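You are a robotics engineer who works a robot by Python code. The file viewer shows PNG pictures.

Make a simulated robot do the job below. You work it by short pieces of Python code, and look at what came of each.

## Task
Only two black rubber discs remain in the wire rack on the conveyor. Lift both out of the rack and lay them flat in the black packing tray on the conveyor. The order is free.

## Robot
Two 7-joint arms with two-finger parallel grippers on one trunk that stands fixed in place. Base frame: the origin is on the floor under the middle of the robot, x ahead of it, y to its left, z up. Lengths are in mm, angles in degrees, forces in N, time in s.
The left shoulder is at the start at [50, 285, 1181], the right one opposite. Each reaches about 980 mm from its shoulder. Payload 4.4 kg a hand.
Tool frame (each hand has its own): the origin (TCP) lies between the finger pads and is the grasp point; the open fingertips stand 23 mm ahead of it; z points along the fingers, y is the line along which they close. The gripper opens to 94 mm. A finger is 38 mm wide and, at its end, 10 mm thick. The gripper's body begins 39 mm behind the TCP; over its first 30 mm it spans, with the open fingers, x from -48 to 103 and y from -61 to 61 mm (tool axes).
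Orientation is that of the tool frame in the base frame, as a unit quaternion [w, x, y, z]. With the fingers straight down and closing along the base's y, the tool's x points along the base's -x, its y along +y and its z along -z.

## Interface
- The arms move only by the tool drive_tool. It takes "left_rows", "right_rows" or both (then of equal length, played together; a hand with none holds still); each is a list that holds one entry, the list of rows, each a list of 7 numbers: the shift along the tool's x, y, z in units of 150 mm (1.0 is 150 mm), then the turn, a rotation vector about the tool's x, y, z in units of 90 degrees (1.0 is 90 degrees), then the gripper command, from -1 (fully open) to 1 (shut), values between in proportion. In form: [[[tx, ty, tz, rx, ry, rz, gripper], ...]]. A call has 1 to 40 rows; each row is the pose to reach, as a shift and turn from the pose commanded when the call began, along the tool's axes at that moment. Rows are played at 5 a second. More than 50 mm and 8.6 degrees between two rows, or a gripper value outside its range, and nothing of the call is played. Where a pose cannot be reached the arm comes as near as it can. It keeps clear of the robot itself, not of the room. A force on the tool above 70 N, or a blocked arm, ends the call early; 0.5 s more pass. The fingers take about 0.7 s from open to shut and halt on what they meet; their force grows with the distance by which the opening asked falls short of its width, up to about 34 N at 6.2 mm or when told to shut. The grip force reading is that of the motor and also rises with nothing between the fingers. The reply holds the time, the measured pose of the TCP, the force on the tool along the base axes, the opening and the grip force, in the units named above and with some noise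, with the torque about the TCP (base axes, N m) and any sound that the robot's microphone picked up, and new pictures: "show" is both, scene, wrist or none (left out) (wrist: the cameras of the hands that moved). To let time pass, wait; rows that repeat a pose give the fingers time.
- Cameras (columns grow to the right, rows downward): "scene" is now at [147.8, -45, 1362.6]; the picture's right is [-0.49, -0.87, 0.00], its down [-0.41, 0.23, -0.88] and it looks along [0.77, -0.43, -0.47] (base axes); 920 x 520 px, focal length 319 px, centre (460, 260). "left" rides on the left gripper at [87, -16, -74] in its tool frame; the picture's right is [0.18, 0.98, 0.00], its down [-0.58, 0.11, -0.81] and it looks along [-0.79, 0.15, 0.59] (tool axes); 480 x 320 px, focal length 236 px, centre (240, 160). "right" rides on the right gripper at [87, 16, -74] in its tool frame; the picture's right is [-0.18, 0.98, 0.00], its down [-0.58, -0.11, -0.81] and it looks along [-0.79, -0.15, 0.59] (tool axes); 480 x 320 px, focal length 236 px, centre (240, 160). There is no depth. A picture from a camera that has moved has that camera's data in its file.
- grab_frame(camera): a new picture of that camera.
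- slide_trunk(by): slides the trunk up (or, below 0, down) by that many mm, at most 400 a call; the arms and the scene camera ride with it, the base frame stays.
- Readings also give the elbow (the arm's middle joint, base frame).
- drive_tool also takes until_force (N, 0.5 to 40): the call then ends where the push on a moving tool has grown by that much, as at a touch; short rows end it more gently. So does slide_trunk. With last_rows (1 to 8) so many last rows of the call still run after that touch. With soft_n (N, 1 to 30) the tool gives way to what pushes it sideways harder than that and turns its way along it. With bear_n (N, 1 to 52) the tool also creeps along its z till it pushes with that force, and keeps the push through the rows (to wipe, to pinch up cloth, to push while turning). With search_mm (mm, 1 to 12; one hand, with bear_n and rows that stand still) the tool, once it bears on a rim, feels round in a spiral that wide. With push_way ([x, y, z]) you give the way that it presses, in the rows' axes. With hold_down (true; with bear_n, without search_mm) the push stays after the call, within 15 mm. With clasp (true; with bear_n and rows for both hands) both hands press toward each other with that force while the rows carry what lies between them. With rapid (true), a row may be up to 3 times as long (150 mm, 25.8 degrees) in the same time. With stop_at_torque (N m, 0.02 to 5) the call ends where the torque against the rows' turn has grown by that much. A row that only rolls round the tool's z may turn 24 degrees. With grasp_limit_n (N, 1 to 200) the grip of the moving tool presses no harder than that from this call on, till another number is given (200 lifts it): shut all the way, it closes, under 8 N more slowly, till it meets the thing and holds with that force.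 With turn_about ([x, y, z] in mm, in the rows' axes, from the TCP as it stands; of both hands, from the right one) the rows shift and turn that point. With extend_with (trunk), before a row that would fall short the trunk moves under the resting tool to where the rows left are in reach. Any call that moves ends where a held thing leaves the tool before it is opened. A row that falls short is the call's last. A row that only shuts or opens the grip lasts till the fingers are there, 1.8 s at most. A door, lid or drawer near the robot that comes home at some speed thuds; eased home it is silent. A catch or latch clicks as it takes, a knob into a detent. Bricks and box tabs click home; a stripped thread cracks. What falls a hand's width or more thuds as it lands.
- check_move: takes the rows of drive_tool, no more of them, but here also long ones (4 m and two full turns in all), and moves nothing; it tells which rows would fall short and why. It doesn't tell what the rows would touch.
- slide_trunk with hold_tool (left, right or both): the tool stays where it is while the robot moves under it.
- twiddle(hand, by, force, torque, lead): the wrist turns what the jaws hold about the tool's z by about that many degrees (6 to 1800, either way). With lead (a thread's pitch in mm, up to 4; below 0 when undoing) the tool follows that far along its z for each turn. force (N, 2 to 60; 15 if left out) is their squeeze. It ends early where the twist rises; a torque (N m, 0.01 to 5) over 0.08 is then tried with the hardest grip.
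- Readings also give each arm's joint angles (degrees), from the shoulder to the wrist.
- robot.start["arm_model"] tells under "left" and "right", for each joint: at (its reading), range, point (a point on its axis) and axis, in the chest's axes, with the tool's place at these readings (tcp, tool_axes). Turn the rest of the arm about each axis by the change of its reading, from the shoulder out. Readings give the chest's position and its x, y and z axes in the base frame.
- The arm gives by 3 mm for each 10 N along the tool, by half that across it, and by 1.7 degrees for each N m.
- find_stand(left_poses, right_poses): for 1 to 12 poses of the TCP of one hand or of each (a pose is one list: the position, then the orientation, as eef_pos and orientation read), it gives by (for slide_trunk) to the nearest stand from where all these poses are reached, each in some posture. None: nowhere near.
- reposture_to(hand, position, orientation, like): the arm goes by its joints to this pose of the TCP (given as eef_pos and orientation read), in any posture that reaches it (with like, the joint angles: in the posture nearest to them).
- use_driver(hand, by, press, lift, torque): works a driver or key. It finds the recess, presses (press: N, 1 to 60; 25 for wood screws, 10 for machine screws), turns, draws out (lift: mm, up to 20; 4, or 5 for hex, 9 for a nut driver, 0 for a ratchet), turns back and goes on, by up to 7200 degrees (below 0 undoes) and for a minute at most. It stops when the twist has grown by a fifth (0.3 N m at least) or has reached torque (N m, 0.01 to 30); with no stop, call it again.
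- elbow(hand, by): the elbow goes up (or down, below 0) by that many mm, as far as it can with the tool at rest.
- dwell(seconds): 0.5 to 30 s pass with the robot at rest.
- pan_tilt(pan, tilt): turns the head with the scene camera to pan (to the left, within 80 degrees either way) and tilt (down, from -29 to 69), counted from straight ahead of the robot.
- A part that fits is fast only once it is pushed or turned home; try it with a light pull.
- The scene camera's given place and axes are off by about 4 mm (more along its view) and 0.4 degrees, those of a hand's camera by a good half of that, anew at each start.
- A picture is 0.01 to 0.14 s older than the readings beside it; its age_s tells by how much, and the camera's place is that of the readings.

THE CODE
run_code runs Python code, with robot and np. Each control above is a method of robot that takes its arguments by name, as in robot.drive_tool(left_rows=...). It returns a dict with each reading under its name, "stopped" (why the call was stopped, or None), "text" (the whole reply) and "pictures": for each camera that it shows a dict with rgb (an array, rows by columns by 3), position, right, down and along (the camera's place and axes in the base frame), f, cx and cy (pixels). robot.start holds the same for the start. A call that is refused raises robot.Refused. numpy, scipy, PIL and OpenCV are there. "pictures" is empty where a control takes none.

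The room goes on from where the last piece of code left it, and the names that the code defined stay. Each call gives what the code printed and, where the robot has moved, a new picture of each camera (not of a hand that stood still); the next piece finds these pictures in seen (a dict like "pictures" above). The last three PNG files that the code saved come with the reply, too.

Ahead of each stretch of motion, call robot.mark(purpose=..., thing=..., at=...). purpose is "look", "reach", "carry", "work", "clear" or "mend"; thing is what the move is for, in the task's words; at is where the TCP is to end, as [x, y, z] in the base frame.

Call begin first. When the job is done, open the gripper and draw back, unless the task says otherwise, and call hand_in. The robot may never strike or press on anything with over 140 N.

Request:
begin()

```text
The code runs in /workdir/runs/start0.
time_s: 0.0
left_eef_pos: [647.8, -19.2, 1143.8]
left_orientation: [0.0, -0.001, 1.0, 0.0]
left_wrist_force: [0.1, -0.6, 0.2]
left_moment: [-0.01, 0.01, 0.03]
left_finger_gap: 94.1
left_grip_force: 0.0
left_joint angles: [84.1, 4.6, -62.3, 73.1, 75.4, -114.0, 64.0]
left_elbow: [467.9, 302.5, 1148.0]
right_eef_pos: [381.5, -448.6, 1115.3]
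right_orientation: [0.0, 0.0, 1.0, 0.0]
right_wrist_force: [0.3, 0.4, -0.6]
right_moment: [0.0, -0.02, -0.02]
right_finger_gap: 94.0
right_grip_force: 0.0
right_joint angles: [4.1, 105.7, 4.6, 130.1, 107.5, -86.5, 39.6]
right_elbow: [61.9, -692.1, 1298.9]
trunk travel left (down, up): [-260.0, 303.0]
chest position: [-1.3, -0.2, 1180.1]
chest axes: [[1.0, 0.0002, 0.0], [-0.0002, 1.0, 0.0], [0.0, 0.0, 1.0]]
head pan, tilt: [-29.2, 28.3]
at 0 s; pictures: scene, right, left
```

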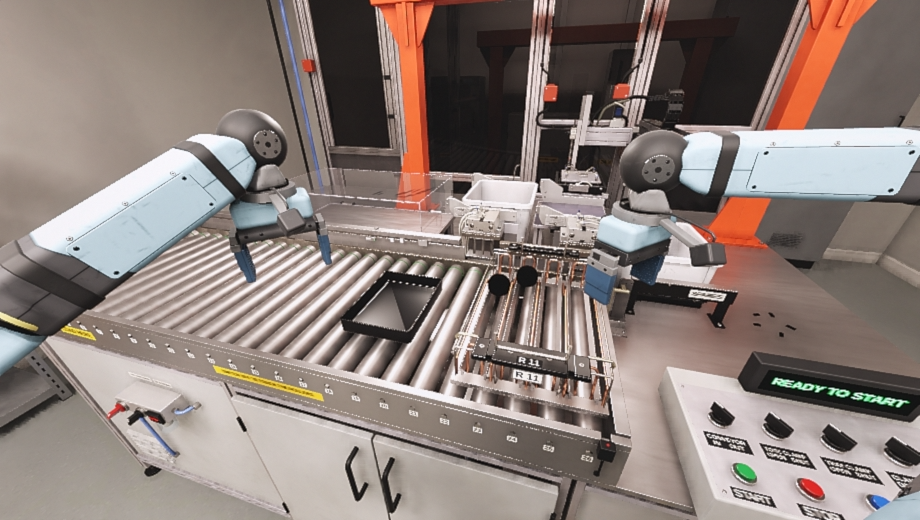

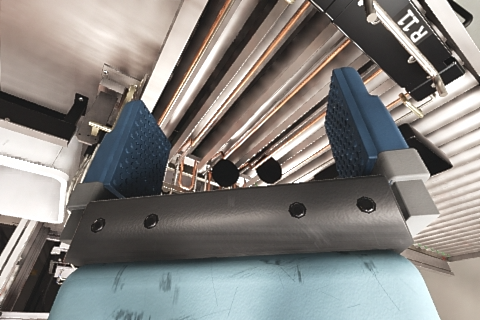

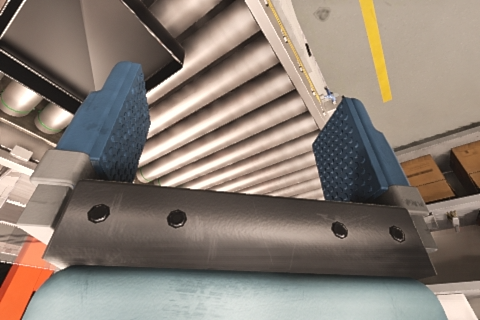

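```python
from PIL import Image
import json
S=robot.start
print(S.keys())
for k,p in S['pictures'].items():
    print(k,{a:(b if a!='rgb' else b.shape) for a,b in p.items()})
print(S['arm_model'])
def crop(p,box,sc,name):
    im=Image.fromarray(p['rgb']).crop(box)
    im=im.resize((int(im.width*sc),int(im.height*sc)),Image.BICUBIC)
    im.save(name)
P0=S['pictures']
crop(P0['scene'],(430,220,650,430),5,'a.png')
crop(P0['scene'],(320,240,480,370),6,'b.png')
crop(P0['right'],(120,0,480,240),3,'c.png')
```

```text
dict_keys(['stopped', 'text', 'time_s', 'left_eef_pos', 'left_orientation', 'left_wrist_force', 'left_moment', 'left_finger_gap', 'left_grip_force', 'left_joint angles', 'left_elbow', 'right_eef_pos', 'right_orientation', 'right_wrist_force', 'right_moment', 'right_finger_gap', 'right_grip_force', 'right_joint angles', 'right_elbow', 'trunk travel left (down, up)', 'chest position', 'chest axes', 'head pan, tilt', 'pictures', 'arm_model'])
scene {'position': array([ 147.8,  -45. , 1362.6]), 'right': array([-0.4883, -0.8727,  0.    ]), 'down': array([-0.4137,  0.2314, -0.8805]), 'along': array([ 0.7684, -0.4299, -0.474 ]), 'f': 318.9, 'cx': 460.0, 'cy': 260.0, 'age_s': 0.075, 'rgb': (520, 920, 3)}
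right {'position': array([ 294.9, -432.9, 1189.7]), 'right': array([ 1.833e-01,  9.831e-01, -7.000e-04]), 'down': array([ 0.5813, -0.1078,  0.8065]), 'along': array([ 0.7928, -0.1482, -0.5912]), 'f': 235.5, 'cx': 240.0, 'cy': 160.0, 'age_s': 0.093, 'rgb': (320, 480, 3)}
left {'position': array([ 560.6,  -36.4, 1217.4]), 'right': array([-1.878e-01,  9.822e-01, -5.000e-04]), 'down': array([0.5806, 0.1114, 0.8066]), 'along': array([ 0.7922,  0.1513, -0.5911]), 'f': 235.5, 'cx': 240.0, 'cy': 160.0, 'age_s': 0.087, 'rgb': (320, 480, 3)}
{'left': {'at': [84.12, 4.65, -62.28, 73.12, 75.44, -113.97, 63.99], 'range': [[-66.0, 170.0], [-23.0, 147.0], [-147.0, 147.0], [2.0, 144.0], [-164.0, 164.0], [-115.0, 115.0], [-172.0, 172.0]], 'point': [[50.0, 209.4, 0.0], [50.0, 285.0, 0.0], [174.9, 295.2, -12.9], [468.8, 301.4, -33.8], [538.5, 203.0, 13.6], [647.7, -20.3, 124.1], [647.7, -20.3, 69.1]], 'axis': [[0.0, -1.0, 0.0], [0.1024, 0.0, 0.9947], [-0.9915, -0.081, 0.1021], [-0.0532, -0.4637, -0.8844], [-0.4017, 0.8208, -0.4062], [-0.8982, -0.4395, 0.0001], [0.0002, -0.0001, 1.0]], 'slides': [False, False, False, False, False, False, False], 'tcp': [647.7, -20.3, -37.9], 'tool_axes': [[-1.0, -0.0012, 0.0002], [-0.0012, 1.0, 0.0001], [-0.0002, 0.0001, -1.0]]}, 'right': {'at': [4.06, 105.66, 4.56, 130.07, 107.51, -86.5, 39.58], 'range': [[-66.0, 170.0], [-23.0, 147.0], [-147.0, 147.0], [2.0, 144.0], [-164.0, 164.0], [-115.0, 115.0], [-172.0, 172.0]], 'point': [[50.0, -209.4, 0.0], [50.0, -285.0, 0.0], [47.6, -406.3, 33.9], [61.8, -689.0, 116.0], [172.6, -622.0, 114.2], [381.8, -449.0, 97.6], [381.8, -449.0, 42.6]], 'axis': [[0.0, -1.0, 0.0], [-0.9975, 0.0, -0.0707], [-0.0191, -0.9629, 0.2692], [-0.1471, 0.269, 0.9518], [0.7691, 0.6362, -0.0609], [0.6374, -0.7705, 0.0002], [0.0002, -0.0001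, -1.0]], 'slides': [False, False, False, False, False, False, False], 'tcp': [381.9, -449.0, -64.4], 'tool_axes': [[-1.0, -0.0003, -0.0002], [-0.0003, 1.0, -0.0001], [0.0002, -0.0001, -1.0]]}}
at 0 s; pictures: a.png, b.png, c.png
```

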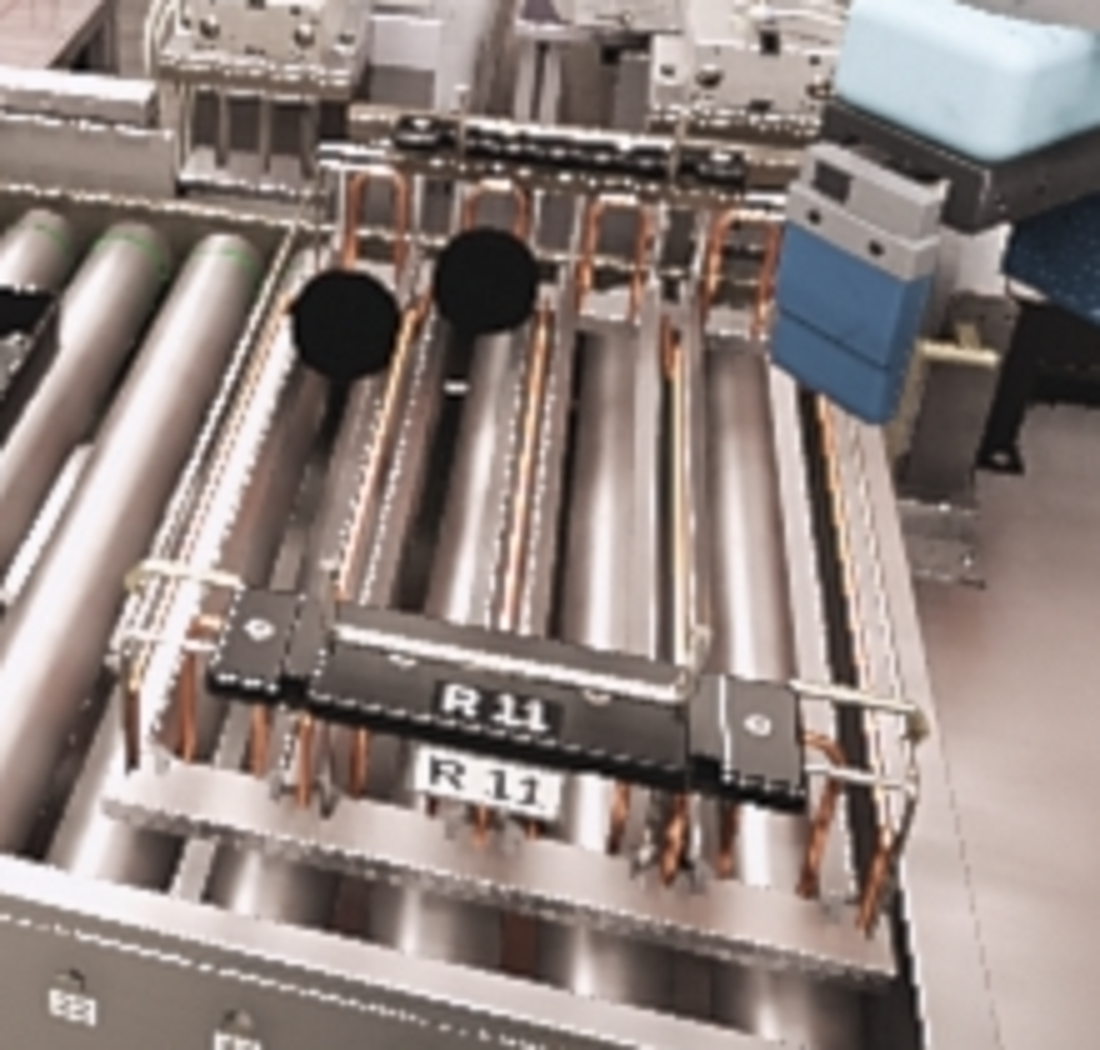

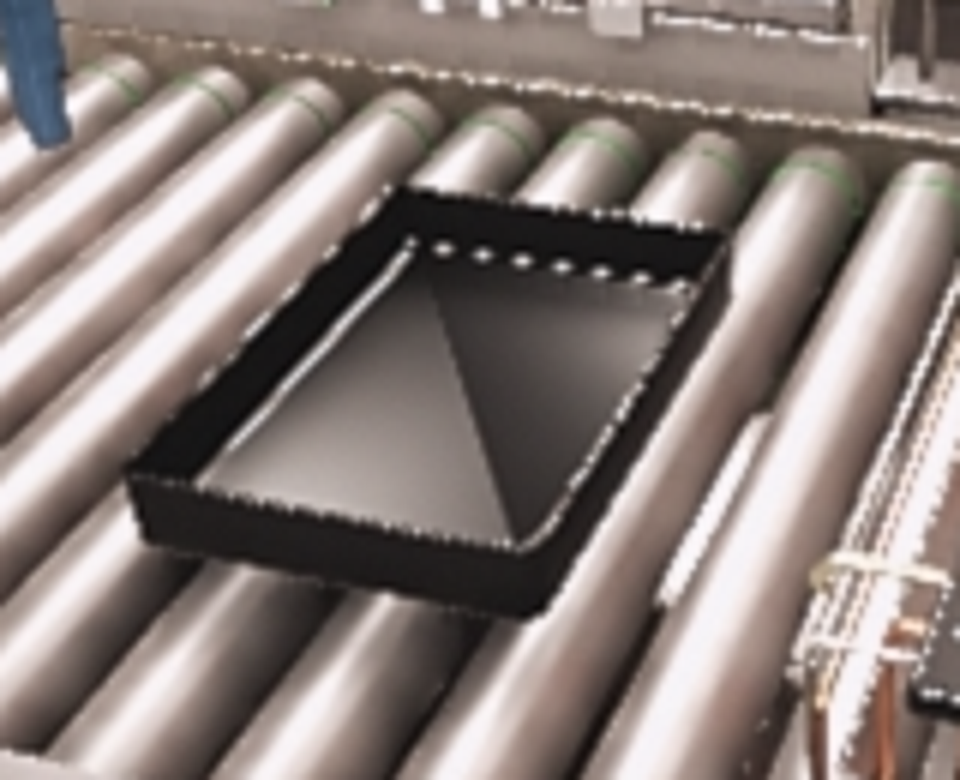

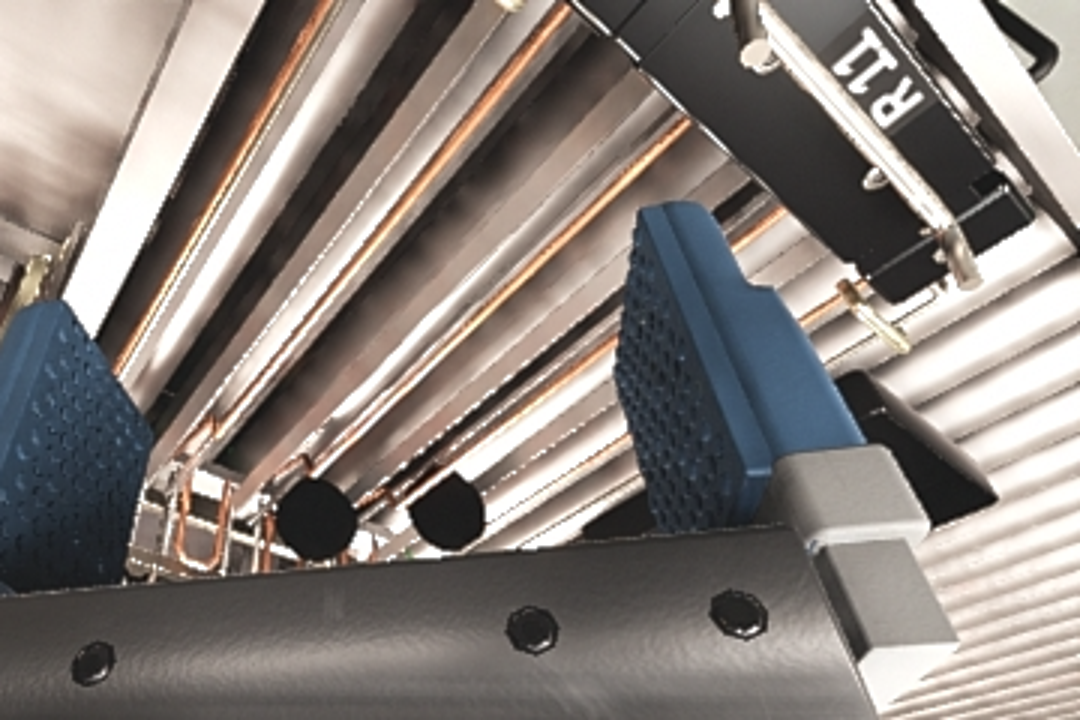

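```python
def ray(p,u,v):
    d=p['along']+p['right']*(u-p['cx'])/p['f']+p['down']*(v-p['cy'])/p['f']
    return np.array(p['position'],float),d/np.linalg.norm(d)
def tri(*obs):
    A=np.zeros((3,3));b=np.zeros(3);R=[]
    for p,u,v in obs:
        o,d=ray(p,u,v);M=np.eye(3)-np.outer(d,d);A+=M;b+=M@o;R.append((o,d))
    x=np.linalg.solve(A,b)
    return x,[round(float(np.linalg.norm(np.cross(x-o,d))),1) for o,d in R]
def proj(p,X):
    d=np.asarray(X,float)-p['position']
    z=d@p['along']
    return np.stack([p['cx']+p['f']*(d@p['right'])/z,p['cy']+p['f']*(d@p['down'])/z],-1)
def onz(p,u,v,z):
    o,d=ray(p,u,v);return o+d*(z-o[2])/d[2]
np.set_printoptions(precision=1,suppress=True)
sc,ri,le=P0['scene'],P0['right'],P0['left']
A=tri((sc,499,284.7),(ri,269.3,170.5));B=tri((sc,527.2,276.3),(ri,225.7,173))
print(A,B)
for X in (A[0],B[0]):
    print('dia',21.5*((X-sc['position'])@sc['along'])/sc['f'])
crop(le,(0,0,240,160),4,'a.png')
crop(sc,(475,255,550,310),14,'b.png')
crop(ri,(195,140,300,195),10,'c.png')
```

```text
(array([ 671.6, -446.7,  941.9]), [0.7, 0.7]) (array([ 667.1, -530.8,  941.9]), [1.9, 1.9])
dia 52.22338312739721
dia 54.42755204662144
at 0 s; pictures: a.png, b.png, c.png
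```

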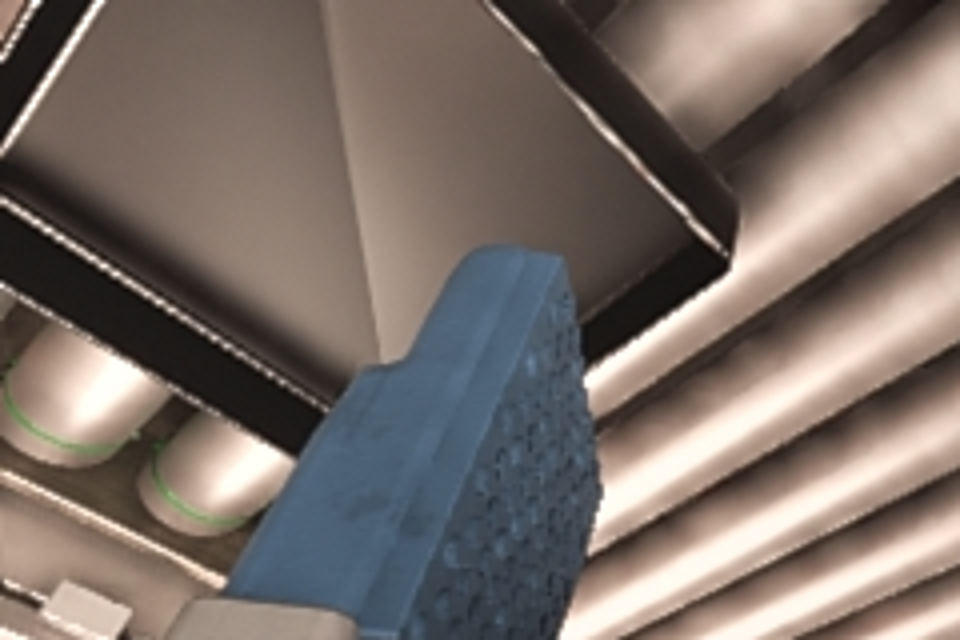

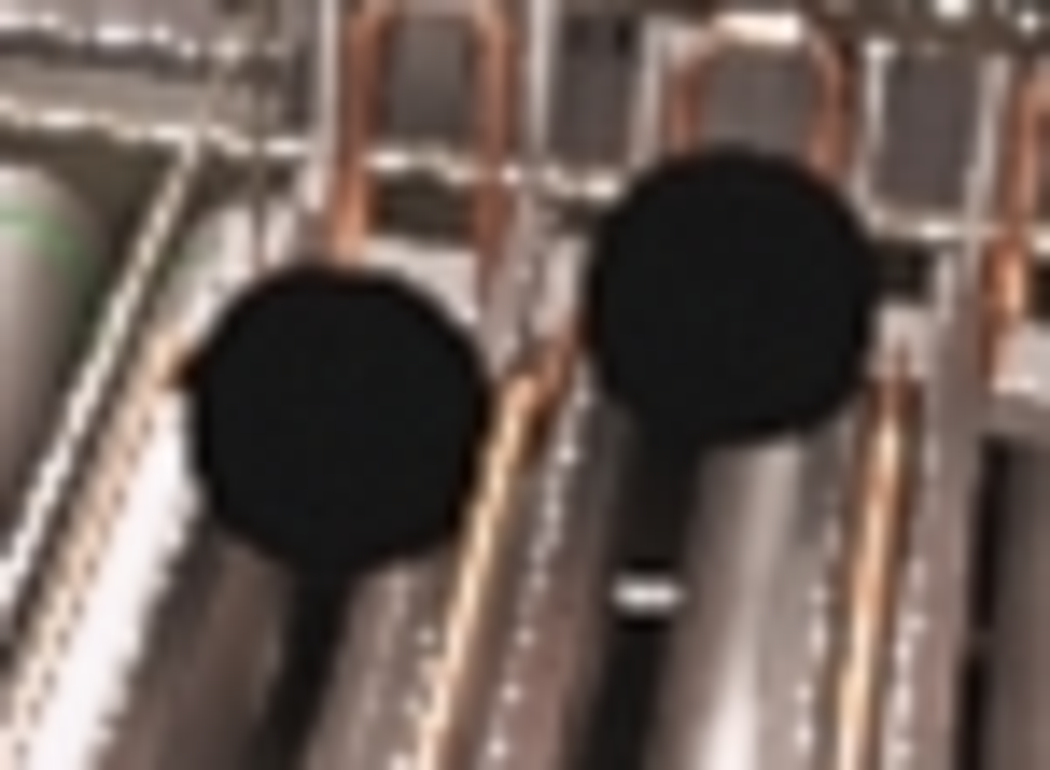

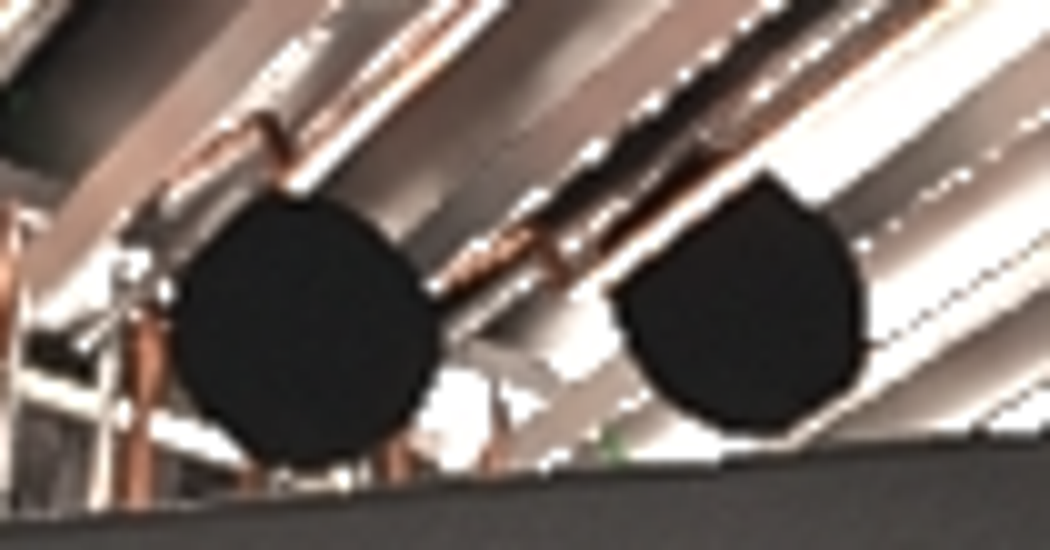

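```python
def avg(cam,n=8):
    fr=[robot.grab_frame(camera=cam) for _ in range(n)]
    p=dict(fr[-1]['pictures'][cam]); 
    p['rgb']=np.mean([f['pictures'][cam]['rgb'].astype(float) for f in fr],0).round().astype(np.uint8)
    return p,fr[-1]
sc,r=avg('scene');ri,r=avg('right');le,r=avg('left')
print(r['text'])
print(tri((sc,340.8,318.7),(le,182.5,66.3)))
print(tri((sc,344.5,330.3),(le,184.5,51.3)))
def cropg(p,box,s,name,g=0.5):
    a=(255*(p['rgb']/255.)**g).astype(np.uint8)
    im=Image.fromarray(a).crop(box)
    im.resize((int(im.width*s),int(im.height*s)),Image.BICUBIC).save(name)
cropg(sc,(440,320,630,425),6,'a.png',0.8)
cropg(ri,(280,0,480,140),6,'b.png',0.8)
cropg(sc,(470,230,600,320),9,'c.png',0.5)
```

```text
taken
(array([763.1, -84.3, 914.3]), [3.7, 3.7])
(array([757.6, -85.9, 884.7]), [4.0, 4.0])
at 0 s; pictures: a.png, b.png, c.png
```

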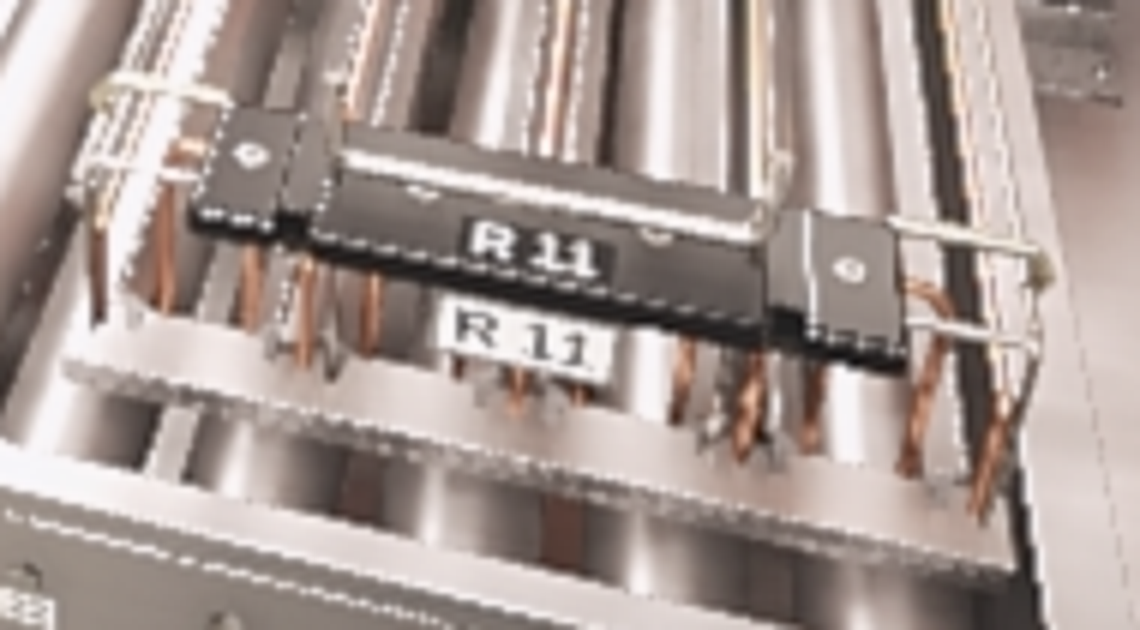

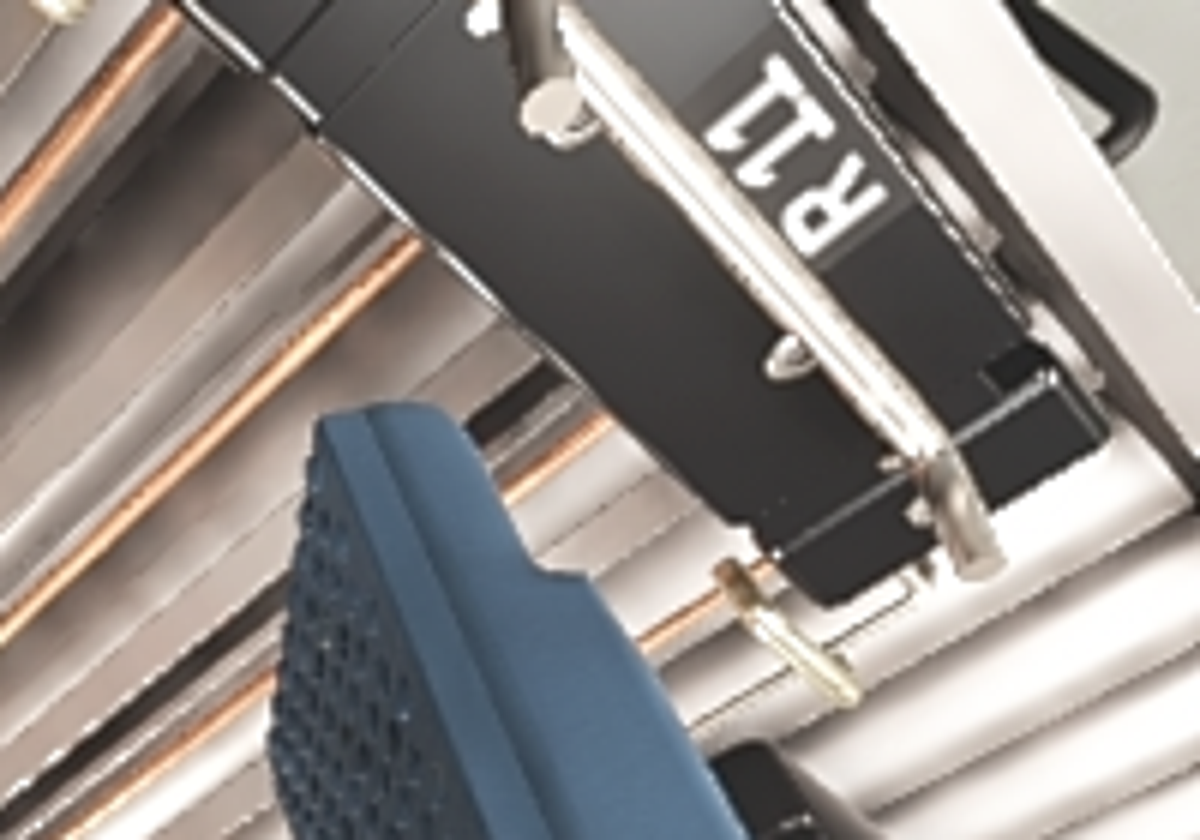

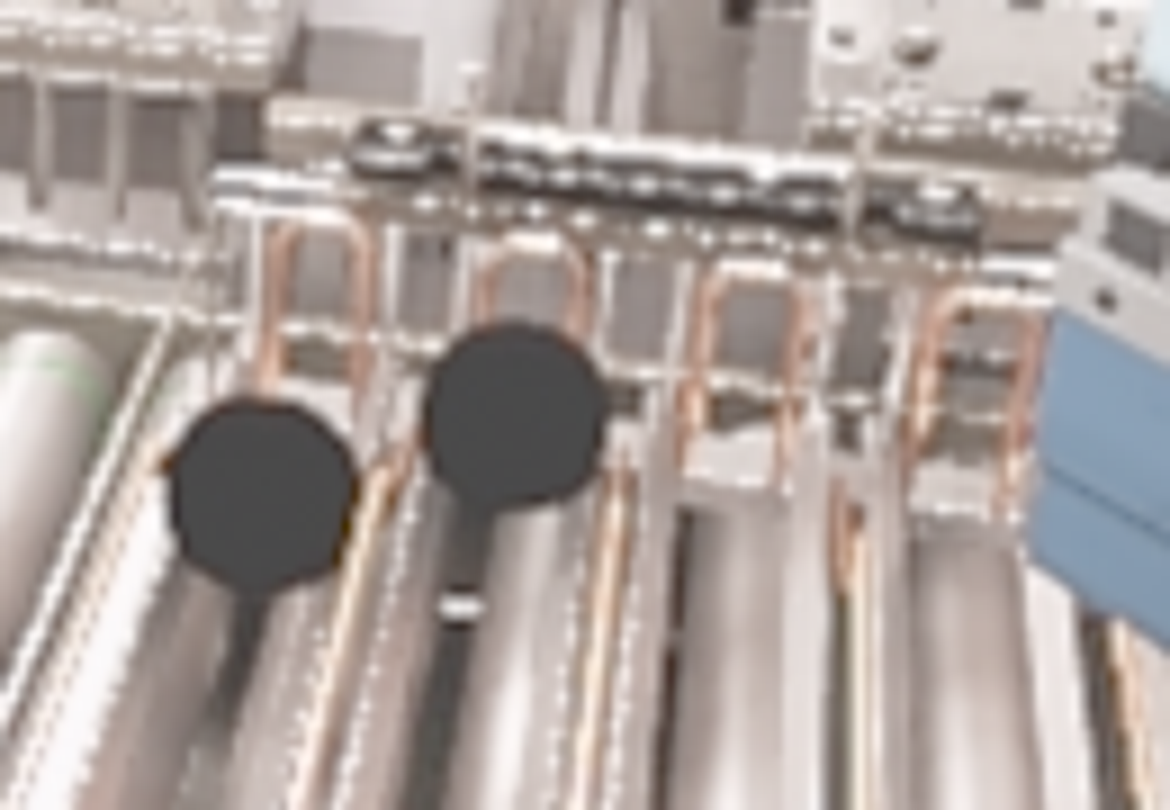

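```python
import cv2
for n,(u,v) in dict(NL=(340.8,318.7),FL=(385.5,271.2),FR=(441.7,279.2),NR=(407,331.7)).items():
    print(n,onz(sc,u,v,914))
# conveyor front edge
e1=onz(sc,100,313,900);e2=onz(sc,600,433,900);d=e2-e1;print(e1,e2,np.degrees(np.arctan2(d[1],d[0])))
# copper rails in right cam
for a,b in [((303.3,1),(228,157)),((350,40),(230,157)),((231.7,0),(160,124))]:
    q1=onz(ri,*a,945);q2=onz(ri,*b,945);d=q2-q1;print(q1,q2,np.degrees(np.arctan2(d[1],d[0])))
print('R label',tri((sc,440+490/6,320+241/6),(ri,280+835/6,212/6)))
print('screw',tri((sc,440+423/6,320+191/6),(ri,280+787/6,357/6)))
print('post',tri((sc,440+338/6,320+77/6),(ri,280+980/6,568/6)))
print('post2',tri((sc,440+782/6,320+160/6),(ri,280+552/6,107/6)))
def ortho(p,z,x0,x1,y0,y1,s=1.5):
    xs=np.arange(x1,x0,-1/s);ys=np.arange(y1,y0,-1/s)
    X,Y=np.meshgrid(xs,ys,indexing='ij')
    uv=proj(p,np.stack([X,Y,np.full_like(X,z)],-1)).astype(np.float32)-0.5
    im=cv2.remap(p['rgb'],uv[...,0],uv[...,1],cv2.INTER_CUBIC)
    for x in range(int(x0//100+1)*100,x1,100):
        cv2.line(im,(0,int((x1-x)*s)),(im.shape[1],int((x1-x)*s)),(0,255,0),1);cv2.putText(im,str(x),(2,int((x1-x)*s)),0,0.5,(255,255,0),1)
    for y in range(int(y0//100+1)*100,y1,100):
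        cv2.line(im,(int((y1-y)*s),0),(int((y1-y)*s),im.shape[0]),(0,255,0),1);cv2.putText(im,str(y),(int((y1-y)*s),12),0,0.5,(255,255,0),1)
    return im
Image.fromarray(ortho(sc,914,200,1100,-800,100,1.2)).save('a.png')
Image.fromarray(ortho(ri,914,200,1100,-800,100,1.2)).save('b.png')
Image.fromarray(ortho(le,914,200,1100,-800,100,1.2)).save('c.png')
```

```text
NL [764.7 -88.1 914. ]
FL [ 918.9 -238.6  914. ]
FR [ 804.5 -356.4  914. ]
NR [ 652.9 -200.4  914. ]
[1080.6  397.8  900. ] [ 308.  -379.2  900. ] -134.8388952520929
[ 391.8 -392.2  945. ] [ 610.6 -513.   945. ] -28.892636032255474
[ 437.  -343.6  945. ] [ 611.3 -509.6  945. ] -43.61672037509979
[ 379.  -456.4  945. ] [ 514.7 -592.4  945. ] -45.05065092088282
R label (array([ 416.6, -305. ,  991.5]), [0.2, 0.2])
screw (array([ 440.4, -301.8,  989.7]), [0.5, 0.5])
post (array([ 456.9, -283.7, 1023.7]), [0.9, 0.9])
post2 (array([ 378.1, -361.5, 1025.1]), [0.1, 0.1])
at 0 s; pictures: a.png, b.png, c.png
```

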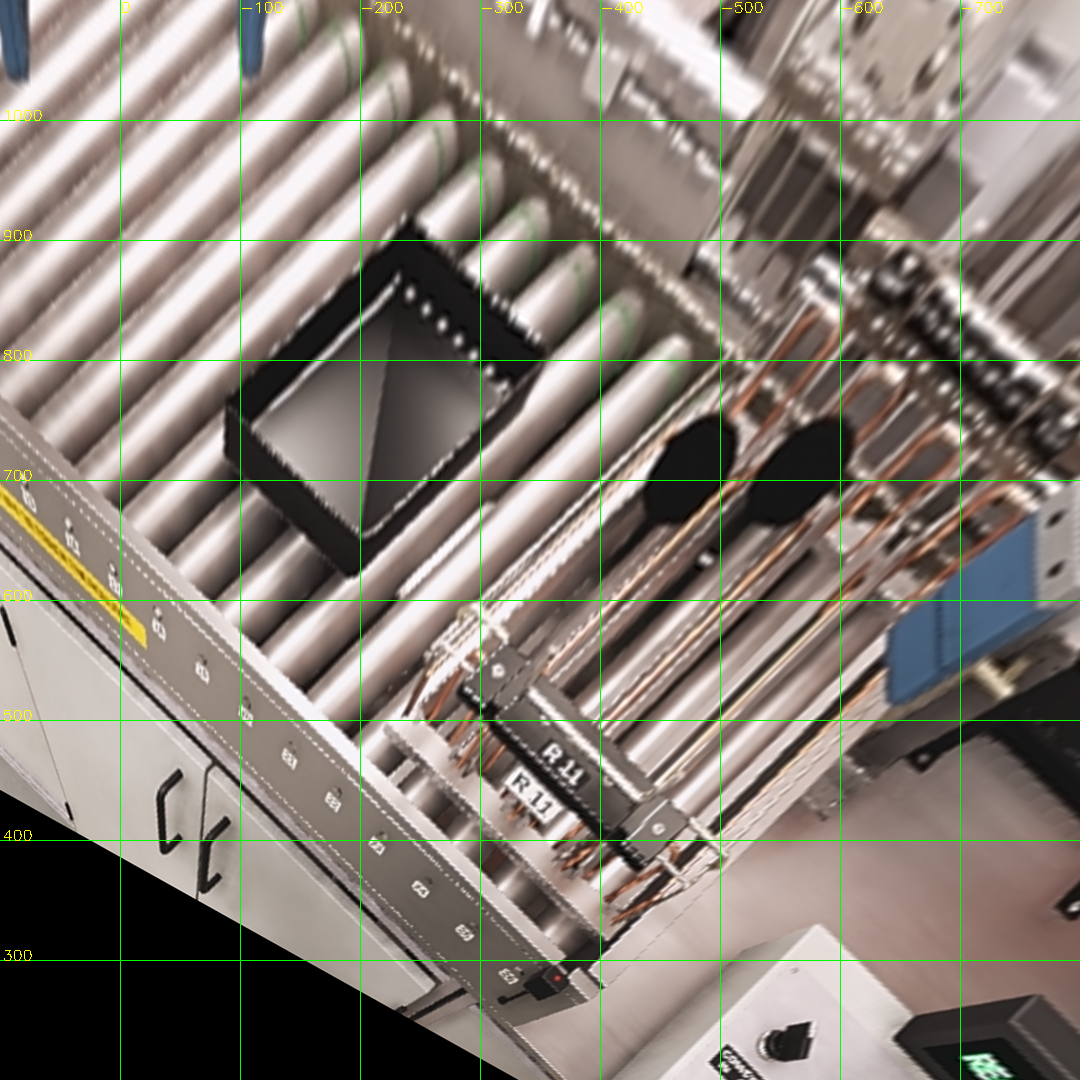

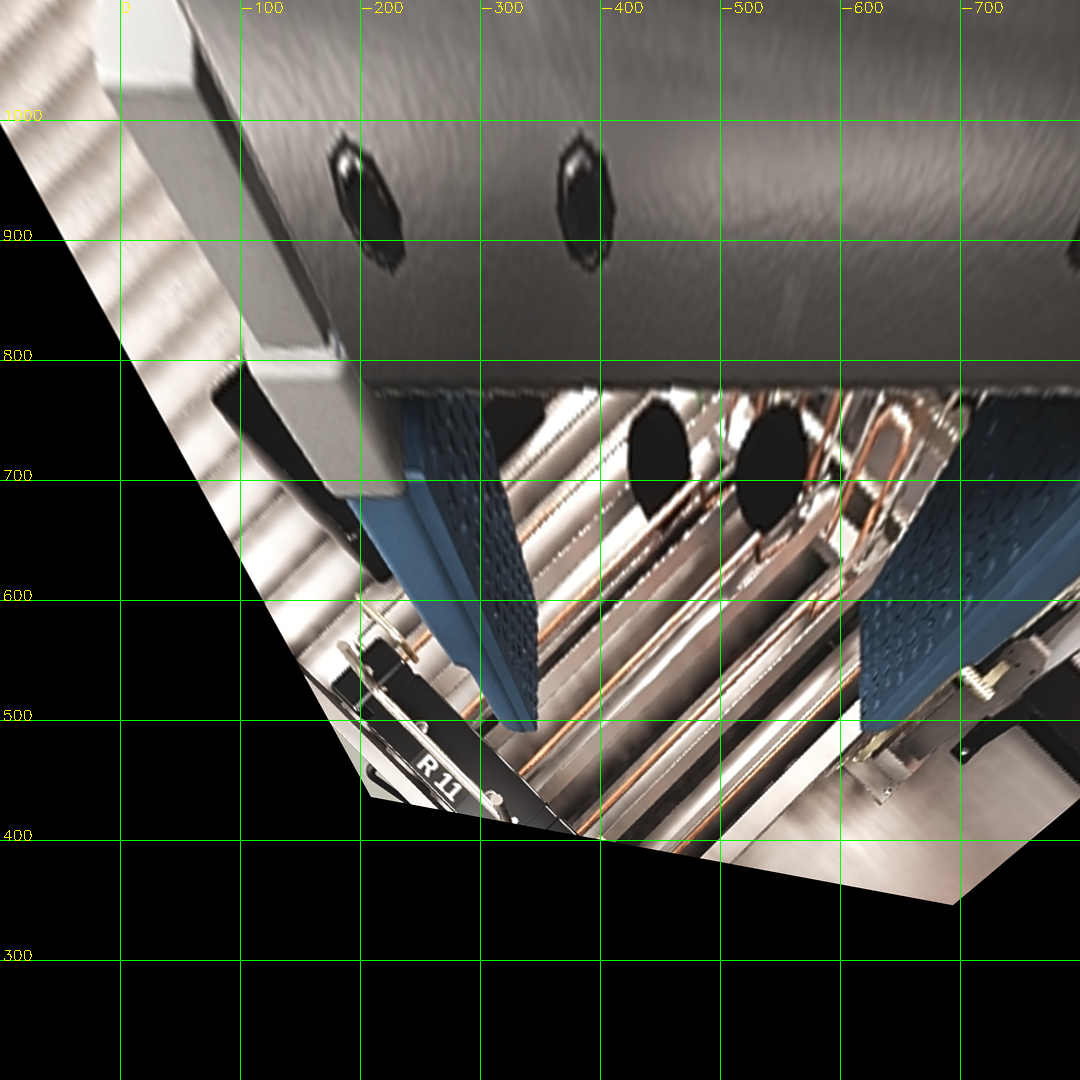

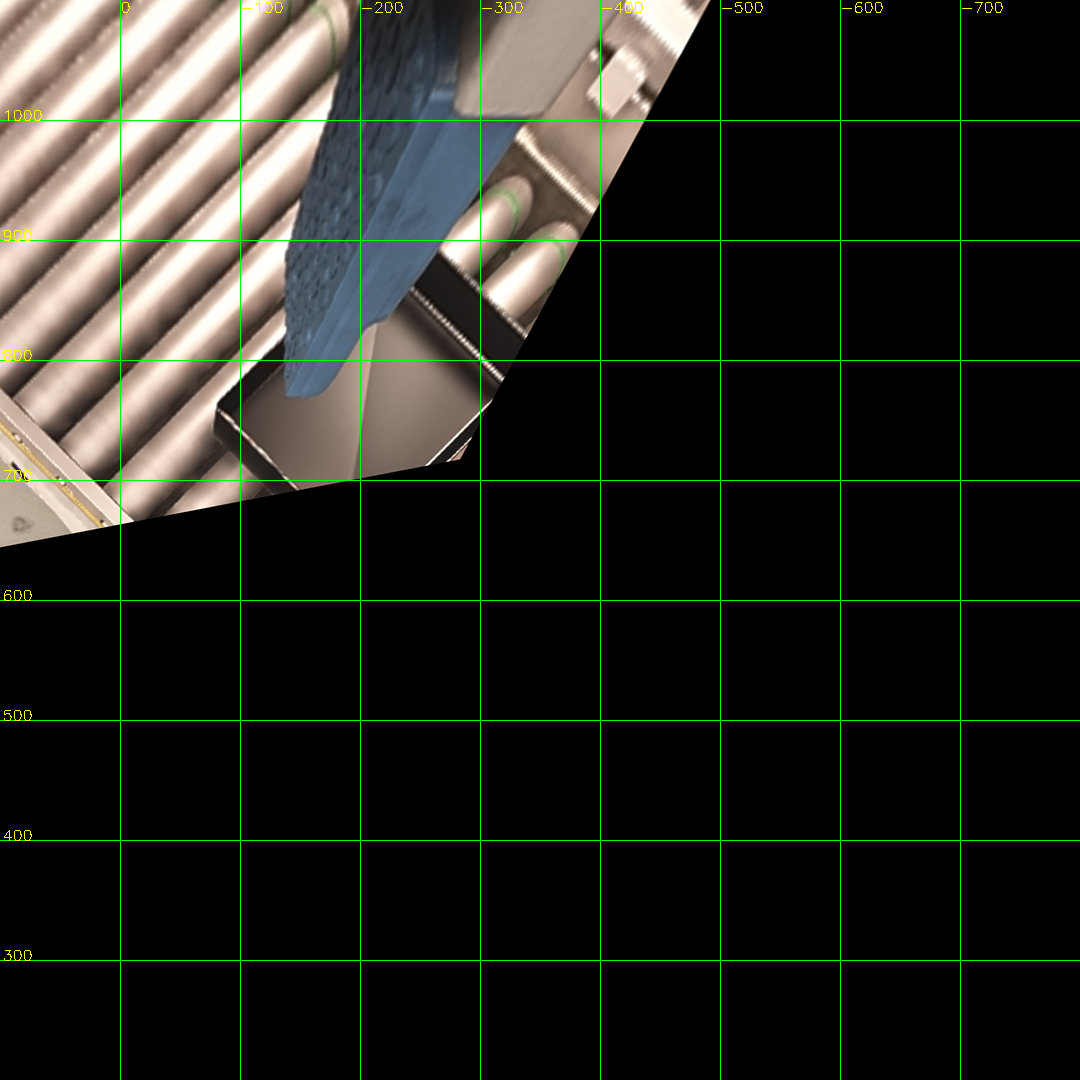

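```python
ea=np.array([1,-1,0])/2**.5;eb=np.array([1,1,0])/2**.5;ez=np.array([0,0,1.])
C=np.stack([ea,eb,ez])
def toC(X):return C@np.asarray(X,float)
def fromC(*x):return C.T@np.asarray(x,float).ravel()
print('far posts',toC(onz(sc,522.2,237.8,1024)),toC(onz(sc,566,241.7,1024)))
print('near screws',toC(onz(sc,440+251/6,320+154/6,995)),toC(onz(sc,440+850/6,320+269/6,995)))
print('far screws',toC(onz(sc,470+398/9,230+133/9,995)),toC(onz(sc,470+935/9,230+193/9,995)))
print('near plate',[toC(onz(sc,440+u/6,320+v/6,990)) for u,v in [(345,122),(760,200),(765,318),(312,232)]])
print('near base',[toC(onz(sc,440+u/6,320+v/6,892)) for u,v in [(62,360),(1015,565)]])
print('far hoops',[toC(onz(sc,470+u/9,230+v/9,975)) for u,v in [(325,220),(535,243),(755,268)]])
for a,b in [((350,40),(280,106)),((381,70),(290,139)),((408,94.5),(386,107.5)),((309,2),(280,38))]:
    for z in (935,945):
        print(z,toC(onz(ri,*a,z)),toC(onz(ri,*b,z)))
for a,b in [((512.2,283.3),(502.2,318.9)),((470+618/9,230+490/9),(470+588/9,230+800/9)),((470+857/9,230+560/9),(470+868/9,230+800/9))]:
    for z in (935,945):
        print('sc',z,toC(onz(sc,*a,z)),toC(onz(sc,*b,z)))
from scipy.optimize import least_squares
from scipy.spatial import ConvexHull
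from scipy import ndimage as ndi
def edgepts(p,u0,v0,rmax,n=72,minc=50):
    g=p['rgb'].astype(float).mean(2);out=[]
    base=ndi.map_coordinates(g,[[v0-.5],[u0-.5]],order=1)[0]
    for t in np.linspace(0,2*np.pi,n,endpoint=False):
        rs=np.arange(0,rmax,0.1);val=ndi.map_coordinates(g,[v0-.5+rs*np.sin(t),u0-.5+rs*np.cos(t)],order=1)
        i=np.argmax(val>base+minc)
        if i>0: out.append((u0+rs[i]*np.cos(t),v0+rs[i]*np.sin(t)))
    return np.array(out)
def cylpts(c,ax,R,T,n=60):
    ax=ax/np.linalg.norm(ax);u=np.cross(ax,[0.3,0.2,0.9]);u/=np.linalg.norm(u);v=np.cross(ax,u)
    t=np.linspace(0,2*np.pi,n,endpoint=False)[:,None]
    ring=c+R*(np.cos(t)*u+np.sin(t)*v)
    return np.vstack([ring+ax*T/2,ring-ax*T/2])
def sild(p,pts,E):
    h=ConvexHull(proj(p,pts));return (E@h.equations[:,:2].T+h.equations[:,2]).max(1)
for nm,obs,X0 in [('A',[(sc,499,284.7),(ri,269.3,170.5)],A[0]),('B',[(sc,527.2,276.3),(ri,225.7,173)],B[0])]:
    Es=[(p,edgepts(p,u,v,17)) for p,u,v in obs]
    f=lambda x:np.concatenate([sild(p,cylpts(x[:3],ea,x[3],x[4]),E) for p,E in Es])
    s=least_squares(f,[*X0,25,15],loss='cauchy',f_scale=0.4)
    print(nm,toC(s.x[:3]),s.x[3:],np.median(np.abs(s.fun)))
    for p,E in Es:
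        f=lambda x:np.append(sild(p,cylpts(x[:3],ea,x[3],x[4]),E),x[2]-941)
        s=least_squares(f,[*X0,25,15],loss='cauchy',f_scale=0.3)
        print('  single',toC(s.x[:3]),s.x[3:],np.median(np.abs(s.fun)))
```

```text
far posts [ 901.1  122.4 1024. ] [ 907.    14.2 1024. ]
near screws [520.9 144.5 995. ] [522.   -9.3 995. ]
far screws [915.2 142.4 995. ] [917.1  -9.6 995. ]
near plate [array([545.7, 122.9, 990. ]), array([546.1,  11.4, 990. ]), array([504.8,  10.7, 990. ]), array([502.5, 124.1, 990. ])]
near base [array([526.4, 201.3, 892. ]), array([530.7, -70.2, 892. ])]
far hoops [array([892.3, 159.3, 975. ]), array([894.4,  98.5, 975. ]), array([895.9,  36.8, 975. ])]
935 [553.5  72.8 935. ] [664.8  72.7 935. ]
945 [552.   66.1 945. ] [658.9  66.1 945. ]
935 [554.4 135.  935. ] [707.4 133.2 935. ]
945 [552.9 125.9 945. ] [699.8 124.2 945. ]
935 [554.1 199.3 935. ] [582.7 197.1 935. ]
945 [552.5 187.6 945. ] [580.  185.5 945. ]
935 [553.5   8.8 935. ] [594.6   9.  935. ]
945 [552.    4.6 945. ] [591.5   4.9 945. ]
sc 935 [818.2 130.2 935. ] [673.  131.9 935. ]
sc 945 [802.3 128.9 945. ] [660.5 130.5 945. ]
sc 935 [830.8  66.4 935. ] [692.   64.8 935. ]
sc 945 [814.5  66.6 945. ] [679.  65. 945.]
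sc 935 [813.    3.4 935. ] [709.8   1.7 935. ]
sc 945 [797.2   5.  945. ] [696.4   3.4 945. ]
A [790.3 158.  941. ] [25.2 17. ] 0.4626199493287011
  single [790.2 159.  941. ] [26.  20.4] 0.19241009348246507
  single [793.1 163.4 941. ] [21.  25.5] 0.2606508423539253
B [849.   96.9 940.1] [26.6 19.5] 0.5307045881785655
  single [851.4  97.3 941. ] [26.2 23. ] 0.22946952292704736
  single [845.7  95.5 941. ] [26.1 17.9] 0.40639791640256817
at 0 s; pictures: none, as the robot has not moved
```

```python
from scipy.spatial.transform import Rotation as Rot, Slerp
def q2R(q):return Rot.from_quat([q[1],q[2],q[3],q[0]])
def R2q(R):x=R.as_quat();return [float(x[3]),*map(float,x[:3])]
Rdown=q2R([0,0,1,0])
def Rz(d):return Rot.from_euler('z',d,degrees=True)
Rpick=Rz(45)*Rdown
def Rplace(head,tilt): # tool z leans toward heading 'head' by tilt from vertical
    return Rz(head+45)*Rot.from_rotvec(-eb*np.radians(tilt))*Rpick
np.set_printoptions(precision=2,suppress=True)
print(Rpick.as_matrix().T,Rplace(0,42).as_matrix().T)
M=S['arm_model']['right'];chest=np.array(S['chest position'])
def fk(q):
    R=np.eye(3);t=np.zeros(3);pts=[]
    for i in range(7):
        p=np.array(M['point'][i]);ax=np.array(M['axis'][i]);pts.append(R@p+t+chest)
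        Ri=Rot.from_rotvec(ax/np.linalg.norm(ax)*np.radians(q[i]-M['at'][i])).as_matrix()
        t=t+R@(p-Ri@p);R=R@Ri
    return R@np.array(M['tcp'])+t+chest,Rot.from_matrix(R@np.array(M['tool_axes']).T),pts
def ik(p,R,q0):
    lo,hi=np.array(M['range']).T
    def f(q):
        a,b,_=fk(q);return np.concatenate([a-p,300*(b*R.inv()).as_rotvec(),0.03*(q-q0)])
    s=least_squares(f,q0,bounds=(lo,hi));return s.x,np.abs(s.fun[:6]).max()
q0=np.array(M['at'])
qA,e=ik(fromC(790,159,964),Rpick,q0);print(qA,e,fk(qA)[2][3])
for head in (-45,-20,0,20,45):
    for a in (750,670):
        q,e=ik(fromC(a,399,930),Rplace(head,42),qA);pts=fk(q)[2];print(head,a,q,round(e,1),pts[3],pts[5])
def g_of(w):return float(np.clip(1-2*w/94,-1,1))
def row(p0,R0,p,R,g):
    return [*map(float,R0.inv().apply(p-p0)/150),*map(float,np.degrees((R0.inv()*R).as_rotvec())/90),float(g)]
p0=np.array(S['right_eef_pos']);R0=q2R(S['right_orientation'])
for head in (-20,0):
    W=[(fromC(790,159,1040),Rpick),(fromC(790,159,962),Rpick),(fromC(790,159,1050),Rpick),(fromC(740,390,1000),Rplace(head,42)),(fromC(740,390,925),Rplace(head,42)),(fromC(700,340,1040),Rplace(head,30)),(fromC(849,97,1060),Rpick),(fromC(849,97,962),Rpick),(fromC(849,97,1060),Rpick),(fromC(660,390,1000),Rplace(head,42)),(fromC(660,390,925),Rplace(head,42))]
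    print(robot.check_move(right_rows=[[row(p0,R0,p,R,0) for p,R in W]])['text'])
```

```text
[[-0.71 -0.71 -0.  ]
 [-0.71  0.71  0.  ]
 [ 0.    0.   -1.  ]] [[ 0.   -1.    0.  ]
 [-0.74  0.   -0.67]
 [ 0.67  0.   -0.74]]
[-61.99 137.52  34.68  82.03 118.75 -60.5  -23.29] 0.025711753105611024 [ 336.72 -560.45 1314.61]
-45 750 [-66.   147.    44.43  92.24  65.01 -57.16  21.92] 79.9 [ 383.29 -502.22 1313.37] [ 642.38 -269.53 1115.71]
-45 670 [-66.   147.    47.64  99.98  63.41 -62.68  27.82] 84.6 [ 383.35 -501.56 1314.28] [ 600.31 -228.31 1117.82]
-20 750 [-66.   147.    41.83  91.88  59.7  -42.47   6.86] 63.0 [ 383.22 -502.78 1312.66] [ 642.64 -282.61 1101.56]
-20 670 [-66.   147.    45.14 100.12  56.07 -48.87  13.41] 63.5 [ 383.31 -502.07 1313.57] [ 598.62 -238.43 1102.68]
0 750 [-66.   147.    39.49  90.29  60.33 -29.05  -8.65] 53.4 [ 383.12 -503.29 1312.03] [ 649.01 -299.72 1092.48]
0 670 [-66.   147.    42.88  98.88  53.46 -35.91   0.25] 48.2 [ 383.25 -502.55 1312.94] [ 604.62 -252.47 1092.04]
20 750 [-66.   147.    37.19  87.6   76.58 -15.62 -38.98] 48.8 [ 383.01 -503.83 1311.44] [ 660.23 -321.71 1087.11]
20 670 [-66.   147.    40.62  96.39  58.8  -21.73 -19.86] 36.9 [ 383.17 -503.04 1312.33] [ 617.15 -271.44 1084.4 ]
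45 750 [ -66.    147.     34.91   83.33  155.63  -14.45 -135.15] 52.7 [ 382.88 -504.37 1310.86] [ 677.79 -350.97 1087.62]
45 670 [ -66.    147.     38.3    91.96  122.34  -10.71 -101.04] 37.4 [ 383.07 -503.57 1311.72] [ 639.09 -298.91 1081.71]
right hand would fall short: row 4, 5, 6, 10, 11 (row 4: joint 1, 2 at its end (1 is at the shoulder); short by 81.0 mm and 16.0 degrees; another posture of the arm reaches the last pose; with extend_with the robot looks for a place from which the rows are in reach)
right hand would fall short: row 4, 5, 6, 10, 11 (row 4: joint 1, 2 at its end (1 is at the shoulder); short by 57.0 mm and 15.0 degrees; another posture of the arm reaches the last pose; with extend_with the robot looks for a place from which the rows are in reach)
at 0 s; pictures: scene
```

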